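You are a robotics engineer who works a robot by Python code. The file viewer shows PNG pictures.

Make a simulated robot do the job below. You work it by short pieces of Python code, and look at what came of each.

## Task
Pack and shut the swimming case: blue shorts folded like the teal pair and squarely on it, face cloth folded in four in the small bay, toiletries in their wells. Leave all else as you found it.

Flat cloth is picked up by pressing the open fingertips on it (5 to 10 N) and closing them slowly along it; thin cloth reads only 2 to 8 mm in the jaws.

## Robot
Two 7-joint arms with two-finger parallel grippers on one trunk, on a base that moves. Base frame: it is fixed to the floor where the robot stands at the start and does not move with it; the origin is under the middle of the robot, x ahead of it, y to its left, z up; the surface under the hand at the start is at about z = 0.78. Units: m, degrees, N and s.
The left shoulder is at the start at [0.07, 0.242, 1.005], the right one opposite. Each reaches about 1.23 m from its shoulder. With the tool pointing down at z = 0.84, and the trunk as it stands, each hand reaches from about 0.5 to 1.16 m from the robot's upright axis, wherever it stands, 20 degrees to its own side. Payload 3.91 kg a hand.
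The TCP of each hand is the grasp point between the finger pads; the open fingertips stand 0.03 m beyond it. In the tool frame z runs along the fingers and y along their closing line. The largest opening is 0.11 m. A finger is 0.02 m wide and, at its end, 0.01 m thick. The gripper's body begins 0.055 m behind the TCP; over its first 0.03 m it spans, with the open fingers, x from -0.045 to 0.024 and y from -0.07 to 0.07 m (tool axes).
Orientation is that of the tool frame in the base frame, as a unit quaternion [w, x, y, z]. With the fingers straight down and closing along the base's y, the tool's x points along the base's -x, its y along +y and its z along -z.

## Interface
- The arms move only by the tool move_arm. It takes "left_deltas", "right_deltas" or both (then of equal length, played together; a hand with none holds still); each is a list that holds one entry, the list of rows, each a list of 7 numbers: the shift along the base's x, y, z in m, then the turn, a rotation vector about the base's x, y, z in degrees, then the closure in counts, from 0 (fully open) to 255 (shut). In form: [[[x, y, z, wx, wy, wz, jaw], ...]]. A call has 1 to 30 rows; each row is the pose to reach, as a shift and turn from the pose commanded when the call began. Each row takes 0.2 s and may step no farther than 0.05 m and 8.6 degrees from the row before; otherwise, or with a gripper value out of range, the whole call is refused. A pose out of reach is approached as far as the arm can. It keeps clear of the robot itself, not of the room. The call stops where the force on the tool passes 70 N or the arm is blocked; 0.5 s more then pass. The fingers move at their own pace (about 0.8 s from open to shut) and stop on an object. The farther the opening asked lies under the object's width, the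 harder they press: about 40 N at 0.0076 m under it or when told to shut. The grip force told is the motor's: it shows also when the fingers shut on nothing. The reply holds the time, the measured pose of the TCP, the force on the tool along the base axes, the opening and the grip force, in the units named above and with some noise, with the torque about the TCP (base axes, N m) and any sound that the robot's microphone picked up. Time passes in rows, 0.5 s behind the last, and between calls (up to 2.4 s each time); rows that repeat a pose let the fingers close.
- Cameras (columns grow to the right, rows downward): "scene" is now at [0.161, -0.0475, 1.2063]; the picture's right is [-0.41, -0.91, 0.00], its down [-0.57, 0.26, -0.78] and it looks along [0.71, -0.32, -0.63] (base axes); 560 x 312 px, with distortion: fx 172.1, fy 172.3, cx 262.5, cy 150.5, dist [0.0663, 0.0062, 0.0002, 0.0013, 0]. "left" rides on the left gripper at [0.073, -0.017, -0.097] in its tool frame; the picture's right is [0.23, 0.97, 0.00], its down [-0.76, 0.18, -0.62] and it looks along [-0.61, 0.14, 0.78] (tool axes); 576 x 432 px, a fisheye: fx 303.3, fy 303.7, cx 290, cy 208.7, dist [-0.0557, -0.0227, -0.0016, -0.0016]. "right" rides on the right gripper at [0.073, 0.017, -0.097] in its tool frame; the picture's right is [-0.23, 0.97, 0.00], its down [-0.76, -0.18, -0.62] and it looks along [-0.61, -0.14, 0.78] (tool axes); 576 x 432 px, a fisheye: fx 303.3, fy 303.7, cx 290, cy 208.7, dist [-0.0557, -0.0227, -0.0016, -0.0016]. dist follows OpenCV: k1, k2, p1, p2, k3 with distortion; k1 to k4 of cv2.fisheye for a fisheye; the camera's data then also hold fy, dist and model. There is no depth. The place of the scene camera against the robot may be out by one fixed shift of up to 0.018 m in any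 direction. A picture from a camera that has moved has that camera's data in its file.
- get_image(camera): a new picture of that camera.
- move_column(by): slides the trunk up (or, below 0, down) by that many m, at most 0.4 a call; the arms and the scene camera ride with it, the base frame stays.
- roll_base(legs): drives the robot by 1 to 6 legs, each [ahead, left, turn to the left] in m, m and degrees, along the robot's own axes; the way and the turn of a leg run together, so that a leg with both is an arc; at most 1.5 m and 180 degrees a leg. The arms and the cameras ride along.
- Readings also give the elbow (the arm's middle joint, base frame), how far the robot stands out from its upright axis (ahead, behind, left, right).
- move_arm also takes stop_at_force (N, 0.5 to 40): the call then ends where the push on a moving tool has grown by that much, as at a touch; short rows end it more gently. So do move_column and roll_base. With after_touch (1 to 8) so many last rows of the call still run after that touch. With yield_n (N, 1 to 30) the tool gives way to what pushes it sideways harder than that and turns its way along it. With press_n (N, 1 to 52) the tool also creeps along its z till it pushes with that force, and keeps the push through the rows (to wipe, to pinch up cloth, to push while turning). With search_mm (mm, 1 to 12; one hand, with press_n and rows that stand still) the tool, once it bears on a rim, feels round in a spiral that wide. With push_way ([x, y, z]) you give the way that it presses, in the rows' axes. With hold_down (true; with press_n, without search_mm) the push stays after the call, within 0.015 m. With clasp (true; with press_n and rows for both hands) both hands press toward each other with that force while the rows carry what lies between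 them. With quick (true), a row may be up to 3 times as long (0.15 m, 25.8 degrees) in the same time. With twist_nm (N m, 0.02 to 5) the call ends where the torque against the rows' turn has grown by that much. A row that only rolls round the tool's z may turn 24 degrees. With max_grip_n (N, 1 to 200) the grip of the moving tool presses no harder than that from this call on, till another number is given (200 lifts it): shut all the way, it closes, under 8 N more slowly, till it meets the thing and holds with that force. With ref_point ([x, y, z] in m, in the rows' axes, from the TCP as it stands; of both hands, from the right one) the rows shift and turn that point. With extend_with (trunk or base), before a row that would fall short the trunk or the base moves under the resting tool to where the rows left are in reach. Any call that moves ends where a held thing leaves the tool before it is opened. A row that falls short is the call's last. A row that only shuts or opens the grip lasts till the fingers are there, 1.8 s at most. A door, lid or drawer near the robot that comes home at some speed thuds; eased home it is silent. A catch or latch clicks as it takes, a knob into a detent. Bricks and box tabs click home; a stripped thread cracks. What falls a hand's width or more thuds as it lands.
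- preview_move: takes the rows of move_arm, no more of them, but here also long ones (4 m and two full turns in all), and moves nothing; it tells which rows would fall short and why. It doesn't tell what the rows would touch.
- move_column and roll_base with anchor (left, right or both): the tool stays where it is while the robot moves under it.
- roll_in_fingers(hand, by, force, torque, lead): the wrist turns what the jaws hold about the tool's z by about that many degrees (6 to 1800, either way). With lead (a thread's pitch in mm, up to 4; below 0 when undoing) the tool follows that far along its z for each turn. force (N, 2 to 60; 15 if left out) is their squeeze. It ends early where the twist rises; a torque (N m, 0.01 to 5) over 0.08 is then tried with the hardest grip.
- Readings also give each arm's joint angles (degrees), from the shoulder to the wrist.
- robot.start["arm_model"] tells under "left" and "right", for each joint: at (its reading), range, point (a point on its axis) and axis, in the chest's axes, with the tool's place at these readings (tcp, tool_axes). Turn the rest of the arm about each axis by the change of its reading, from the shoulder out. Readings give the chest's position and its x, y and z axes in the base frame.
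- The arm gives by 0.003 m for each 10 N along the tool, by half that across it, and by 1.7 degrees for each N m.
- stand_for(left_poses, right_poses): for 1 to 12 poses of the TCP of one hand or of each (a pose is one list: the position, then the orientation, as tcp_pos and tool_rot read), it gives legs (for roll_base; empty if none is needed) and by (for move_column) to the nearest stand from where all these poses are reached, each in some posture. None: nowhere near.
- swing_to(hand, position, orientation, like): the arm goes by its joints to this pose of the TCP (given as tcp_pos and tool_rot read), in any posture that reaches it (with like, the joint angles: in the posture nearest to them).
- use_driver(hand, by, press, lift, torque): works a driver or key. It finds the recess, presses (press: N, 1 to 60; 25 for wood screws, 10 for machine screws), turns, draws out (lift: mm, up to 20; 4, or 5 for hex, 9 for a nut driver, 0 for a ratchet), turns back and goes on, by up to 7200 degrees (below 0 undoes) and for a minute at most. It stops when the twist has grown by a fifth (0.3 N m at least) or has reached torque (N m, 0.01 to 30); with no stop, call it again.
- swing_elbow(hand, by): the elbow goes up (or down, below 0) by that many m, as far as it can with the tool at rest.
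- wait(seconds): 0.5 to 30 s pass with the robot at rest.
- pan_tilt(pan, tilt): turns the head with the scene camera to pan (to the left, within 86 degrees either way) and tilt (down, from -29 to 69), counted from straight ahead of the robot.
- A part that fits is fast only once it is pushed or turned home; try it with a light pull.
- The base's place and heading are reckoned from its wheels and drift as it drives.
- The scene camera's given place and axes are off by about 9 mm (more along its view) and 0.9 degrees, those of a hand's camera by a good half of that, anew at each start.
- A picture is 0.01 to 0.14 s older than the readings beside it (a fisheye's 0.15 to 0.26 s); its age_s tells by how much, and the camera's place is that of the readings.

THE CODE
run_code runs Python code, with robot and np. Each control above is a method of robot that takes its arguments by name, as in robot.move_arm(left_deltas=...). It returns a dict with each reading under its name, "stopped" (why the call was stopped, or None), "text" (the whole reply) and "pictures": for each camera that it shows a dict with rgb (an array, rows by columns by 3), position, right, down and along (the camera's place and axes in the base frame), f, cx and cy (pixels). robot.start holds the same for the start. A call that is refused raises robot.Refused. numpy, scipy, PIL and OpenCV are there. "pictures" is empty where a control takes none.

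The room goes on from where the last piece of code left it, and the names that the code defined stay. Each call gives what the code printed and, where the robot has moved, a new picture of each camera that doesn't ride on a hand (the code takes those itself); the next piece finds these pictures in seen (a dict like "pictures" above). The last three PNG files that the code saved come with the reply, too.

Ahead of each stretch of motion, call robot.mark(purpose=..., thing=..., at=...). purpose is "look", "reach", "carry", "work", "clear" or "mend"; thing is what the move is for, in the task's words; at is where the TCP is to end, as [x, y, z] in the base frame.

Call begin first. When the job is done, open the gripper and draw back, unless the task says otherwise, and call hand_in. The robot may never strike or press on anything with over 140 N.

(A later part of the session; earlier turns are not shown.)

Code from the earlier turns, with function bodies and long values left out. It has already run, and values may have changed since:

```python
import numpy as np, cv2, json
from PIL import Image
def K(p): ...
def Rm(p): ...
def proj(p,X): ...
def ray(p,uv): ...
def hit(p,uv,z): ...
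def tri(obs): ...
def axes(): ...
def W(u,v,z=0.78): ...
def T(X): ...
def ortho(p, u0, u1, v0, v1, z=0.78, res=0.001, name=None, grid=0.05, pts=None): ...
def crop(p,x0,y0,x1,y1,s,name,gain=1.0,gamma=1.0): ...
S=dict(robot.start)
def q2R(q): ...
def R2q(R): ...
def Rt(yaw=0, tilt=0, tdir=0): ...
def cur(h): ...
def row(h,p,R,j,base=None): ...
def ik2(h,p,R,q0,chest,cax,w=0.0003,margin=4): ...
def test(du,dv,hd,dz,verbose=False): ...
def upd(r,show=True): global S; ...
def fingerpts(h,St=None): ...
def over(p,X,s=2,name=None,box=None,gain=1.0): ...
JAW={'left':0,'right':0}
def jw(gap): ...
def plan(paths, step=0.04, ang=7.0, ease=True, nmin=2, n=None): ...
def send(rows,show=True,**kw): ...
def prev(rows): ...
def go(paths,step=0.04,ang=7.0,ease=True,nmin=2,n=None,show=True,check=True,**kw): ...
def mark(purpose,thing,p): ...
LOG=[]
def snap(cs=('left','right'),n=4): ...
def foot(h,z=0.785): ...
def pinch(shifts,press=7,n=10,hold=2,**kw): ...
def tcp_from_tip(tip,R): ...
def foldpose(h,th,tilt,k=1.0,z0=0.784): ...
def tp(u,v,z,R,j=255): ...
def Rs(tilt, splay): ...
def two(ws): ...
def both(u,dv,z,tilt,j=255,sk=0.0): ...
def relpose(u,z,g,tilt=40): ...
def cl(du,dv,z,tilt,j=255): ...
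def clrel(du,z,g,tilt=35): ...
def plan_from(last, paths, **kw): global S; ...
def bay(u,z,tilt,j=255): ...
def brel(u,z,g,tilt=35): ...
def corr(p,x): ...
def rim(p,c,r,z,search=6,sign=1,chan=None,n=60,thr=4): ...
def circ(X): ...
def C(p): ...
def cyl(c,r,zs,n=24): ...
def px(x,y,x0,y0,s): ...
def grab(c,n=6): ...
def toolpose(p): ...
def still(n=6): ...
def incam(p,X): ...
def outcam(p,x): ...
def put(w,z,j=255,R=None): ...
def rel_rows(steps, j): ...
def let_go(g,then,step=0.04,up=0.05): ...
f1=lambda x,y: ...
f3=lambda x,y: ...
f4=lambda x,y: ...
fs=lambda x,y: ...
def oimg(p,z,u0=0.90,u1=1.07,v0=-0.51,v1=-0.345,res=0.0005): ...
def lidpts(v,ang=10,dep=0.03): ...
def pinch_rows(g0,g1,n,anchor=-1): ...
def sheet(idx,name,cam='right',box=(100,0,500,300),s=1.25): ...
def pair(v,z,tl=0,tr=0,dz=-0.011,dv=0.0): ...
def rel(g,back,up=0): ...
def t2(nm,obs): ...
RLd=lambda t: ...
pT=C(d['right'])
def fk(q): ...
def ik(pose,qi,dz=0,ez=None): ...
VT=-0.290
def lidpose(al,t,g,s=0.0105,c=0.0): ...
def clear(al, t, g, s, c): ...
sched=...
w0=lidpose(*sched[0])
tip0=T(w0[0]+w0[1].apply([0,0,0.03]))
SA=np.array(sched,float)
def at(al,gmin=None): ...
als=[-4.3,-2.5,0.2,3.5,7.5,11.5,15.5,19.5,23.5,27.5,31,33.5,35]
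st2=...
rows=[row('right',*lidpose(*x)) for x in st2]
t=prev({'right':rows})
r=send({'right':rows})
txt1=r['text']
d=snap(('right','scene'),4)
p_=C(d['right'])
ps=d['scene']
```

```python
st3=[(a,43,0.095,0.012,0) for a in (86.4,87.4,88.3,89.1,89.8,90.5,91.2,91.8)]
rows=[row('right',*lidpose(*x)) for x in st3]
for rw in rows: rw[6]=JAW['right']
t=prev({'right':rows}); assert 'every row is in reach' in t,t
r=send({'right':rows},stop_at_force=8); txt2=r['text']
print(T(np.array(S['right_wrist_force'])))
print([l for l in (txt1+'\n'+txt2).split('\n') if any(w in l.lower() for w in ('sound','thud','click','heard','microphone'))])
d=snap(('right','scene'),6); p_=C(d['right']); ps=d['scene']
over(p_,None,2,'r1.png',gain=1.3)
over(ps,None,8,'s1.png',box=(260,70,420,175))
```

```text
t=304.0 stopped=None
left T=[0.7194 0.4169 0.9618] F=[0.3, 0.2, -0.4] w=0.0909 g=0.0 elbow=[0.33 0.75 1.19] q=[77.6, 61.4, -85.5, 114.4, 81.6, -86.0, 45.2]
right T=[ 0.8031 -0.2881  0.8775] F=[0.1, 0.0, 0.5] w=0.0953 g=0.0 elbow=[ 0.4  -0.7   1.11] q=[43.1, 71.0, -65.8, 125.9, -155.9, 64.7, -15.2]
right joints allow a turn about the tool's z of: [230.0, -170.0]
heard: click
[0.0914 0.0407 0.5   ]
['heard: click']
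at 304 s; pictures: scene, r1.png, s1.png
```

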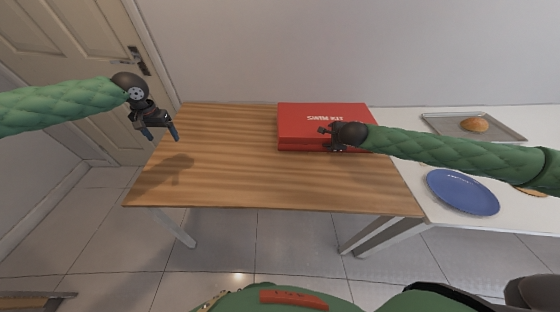

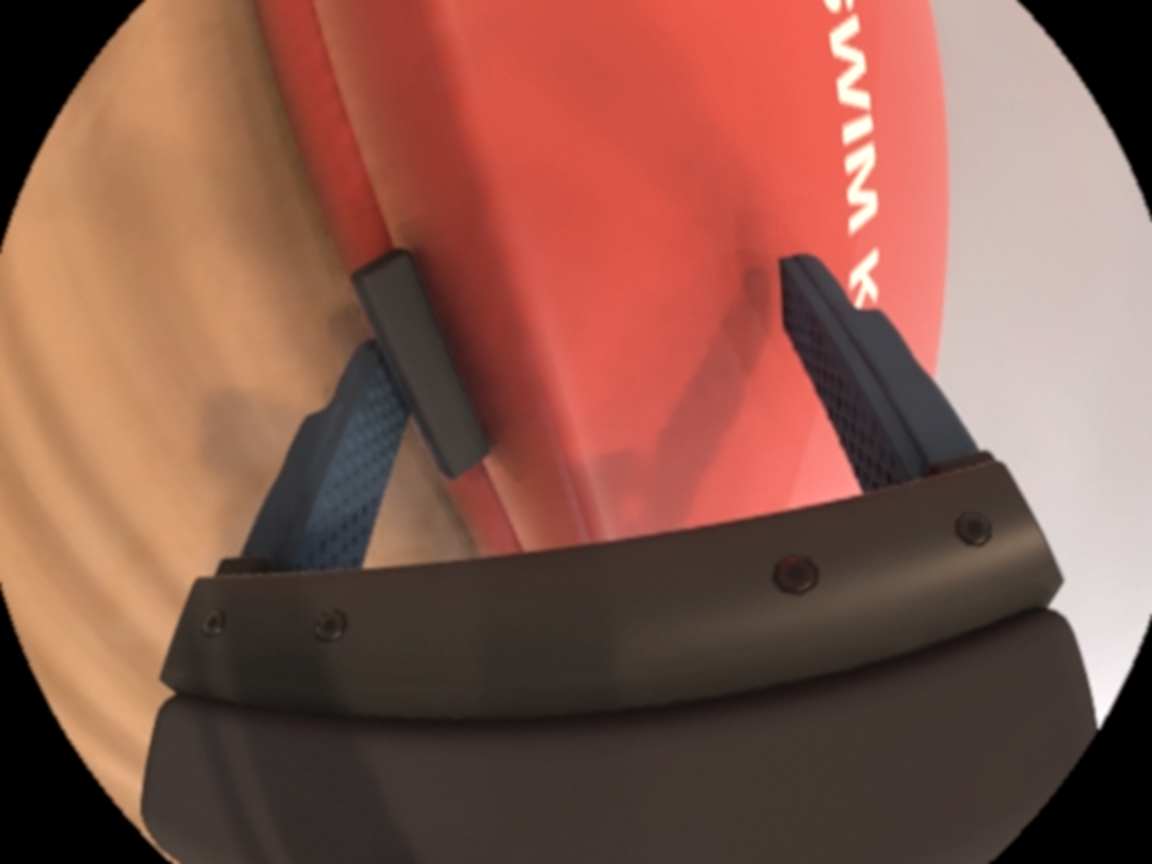

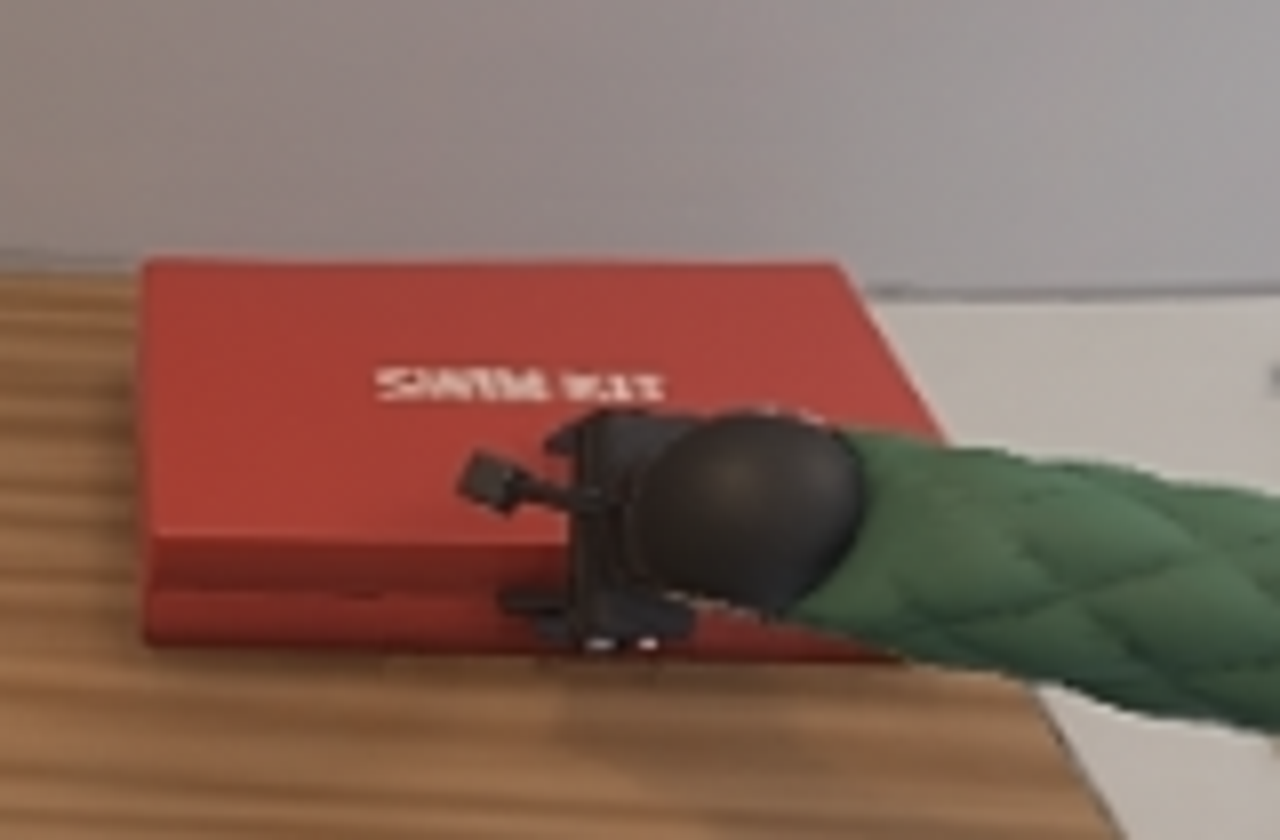

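```python
t0=foot('right')[[0,1,3,4]].mean(0); j0=JAW['right']
path=[tp(*(t0+[-0.028,0,0.012]),RLd(42),j0),tp(*(t0+[-0.075,-0.01,0.06]),RLd(33),j0),tp(0.70,-0.35,0.98,RLd(15),j0)]
mark('clear','lid of the swimming case',path[-1][0])
r=go({'right':path},step=0.03)
print([l for l in r['text'].split('\n') if 'heard' in l.lower()])
d=snap(('right','scene','left'),8); p_=C(d['right']); ps=d['scene']
over(p_,None,2,'r1.png',gain=1.2)
over(ps,None,8,'s1.png',box=(260,70,420,175))
# the rest of the table against the first pictures
s0=LOG[0]['scene']
A_=ortho(s0,0.45,1.25,-1.5,0.65,z=0.781,res=0.0015,grid=0.1); B_=ortho(ps,0.45,1.25,-1.5,0.65,z=0.781,res=0.0015,grid=0.1)
M=Image.new('RGB',(A_.width,A_.height*2)); M.paste(A_,(0,0)); M.paste(B_,(0,A_.height)); M.save('m1.png')
```

```text
t=306.1 stopped=None
left T=[0.7196 0.4166 0.962 ] F=[-0.7, 0.6, -0.8] w=0.0909 g=0.0 elbow=[0.33 0.74 1.19] q=[77.6, 61.3, -85.6, 114.3, 81.6, -85.9, 45.1]
right T=[ 0.694  -0.3499  1.0093] F=[-0.4, 0.2, 0.3] w=0.0953 g=0.2 elbow=[ 0.33 -0.75  1.21] q=[52.1, 84.2, -57.5, 134.1, -109.1, 80.6, -31.1]
right joints allow a turn about the tool's z of: [200.0, -140.0]
[]
at 306 s; pictures: scene, r1.png, s1.png, m1.png
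```

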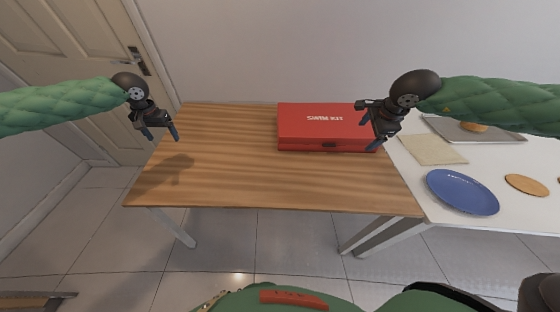

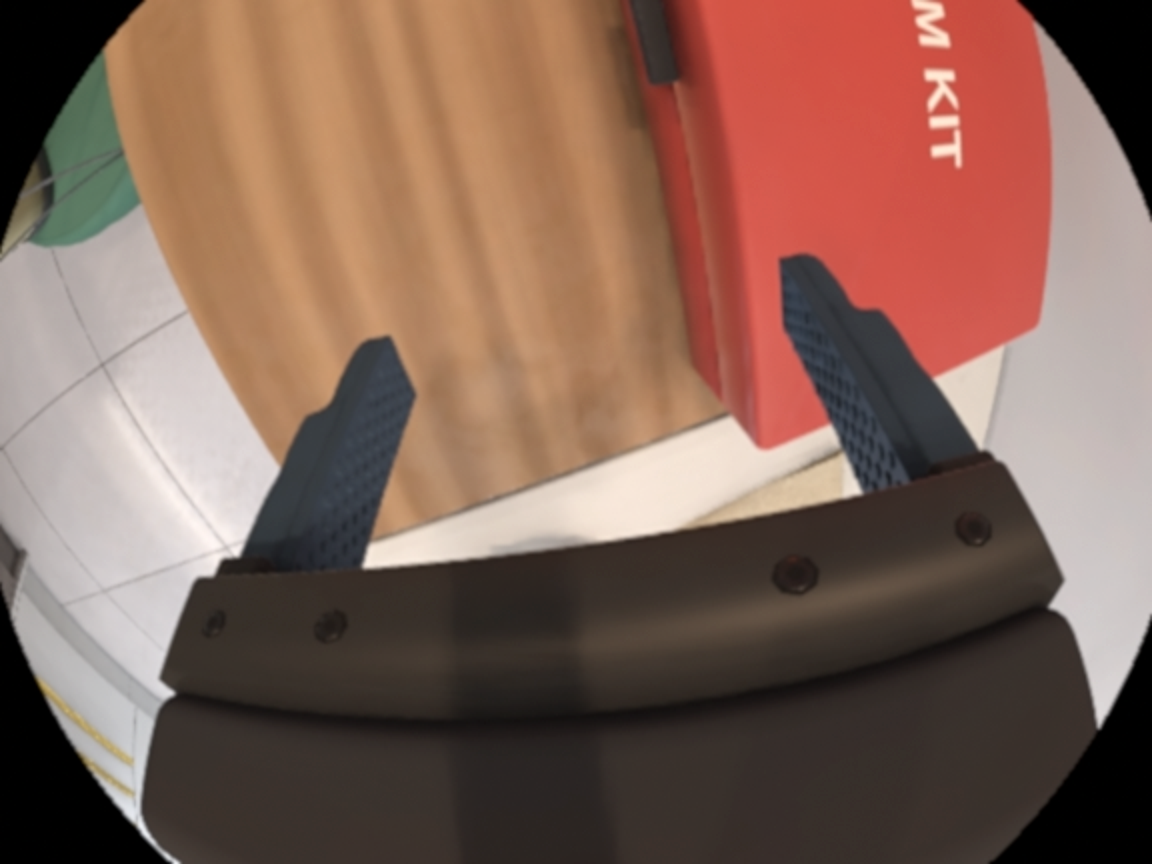

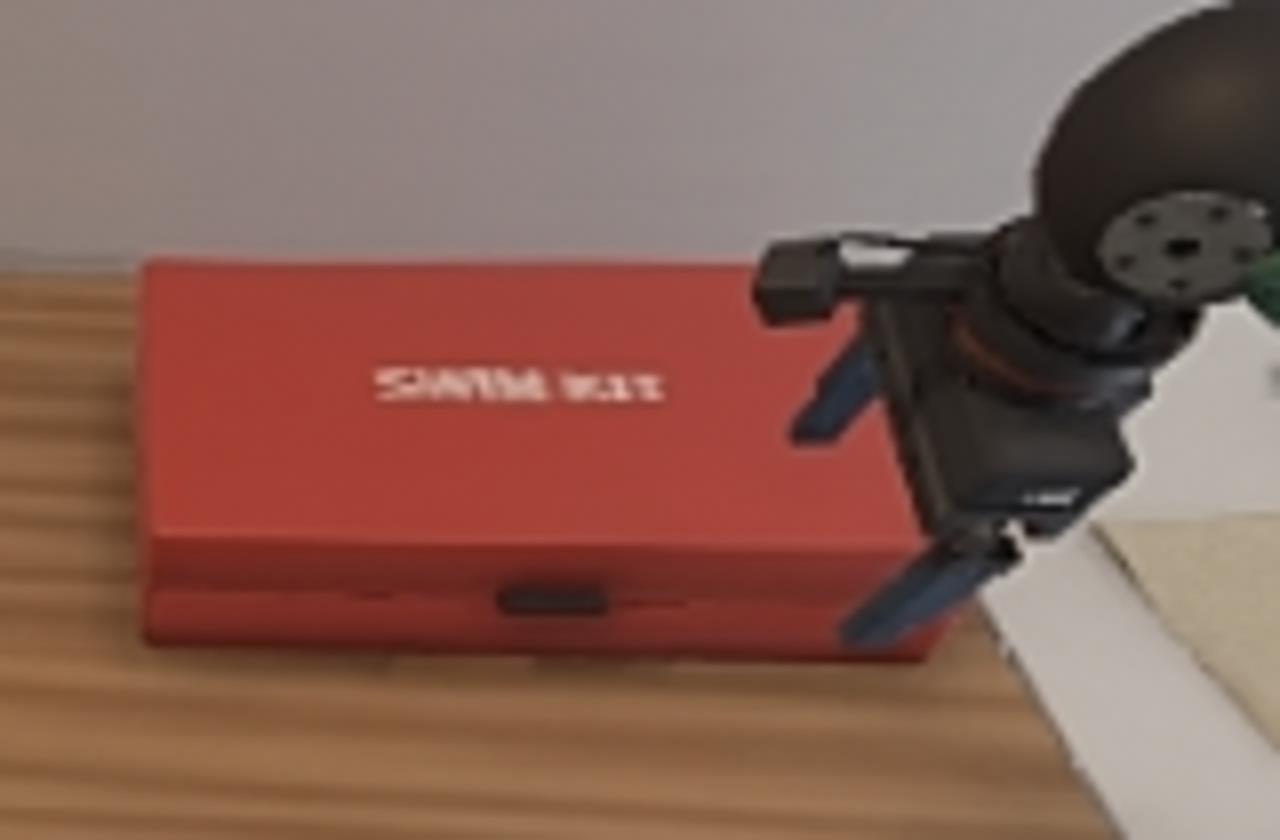

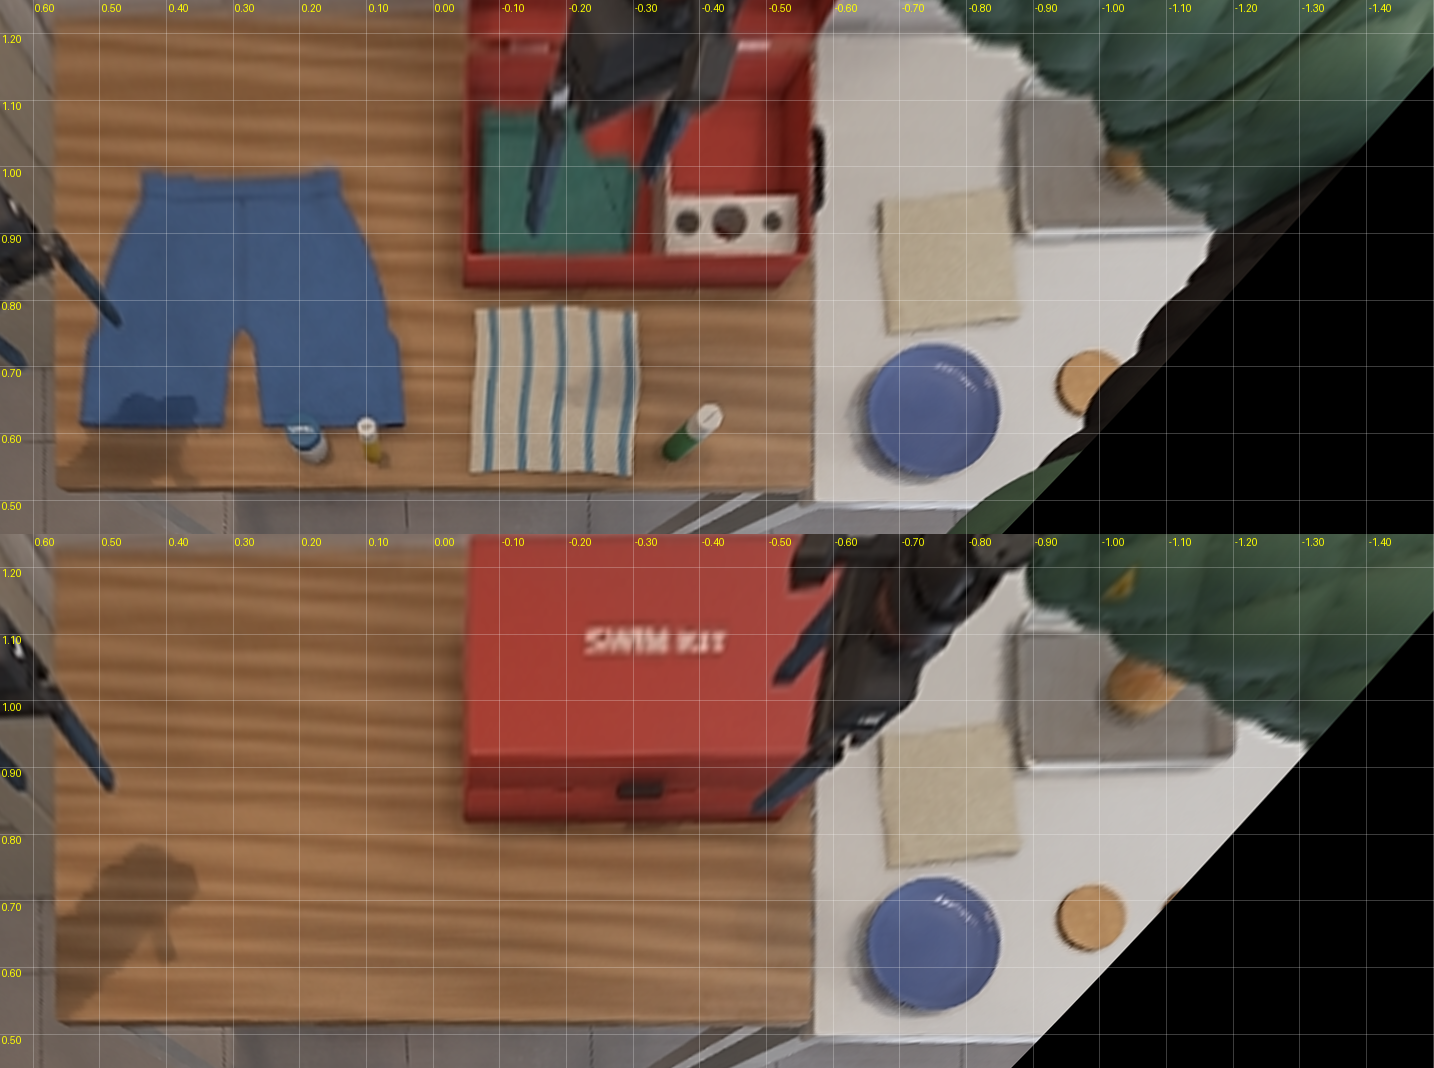

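Request:
hand_in()

```text
Handed in.
```

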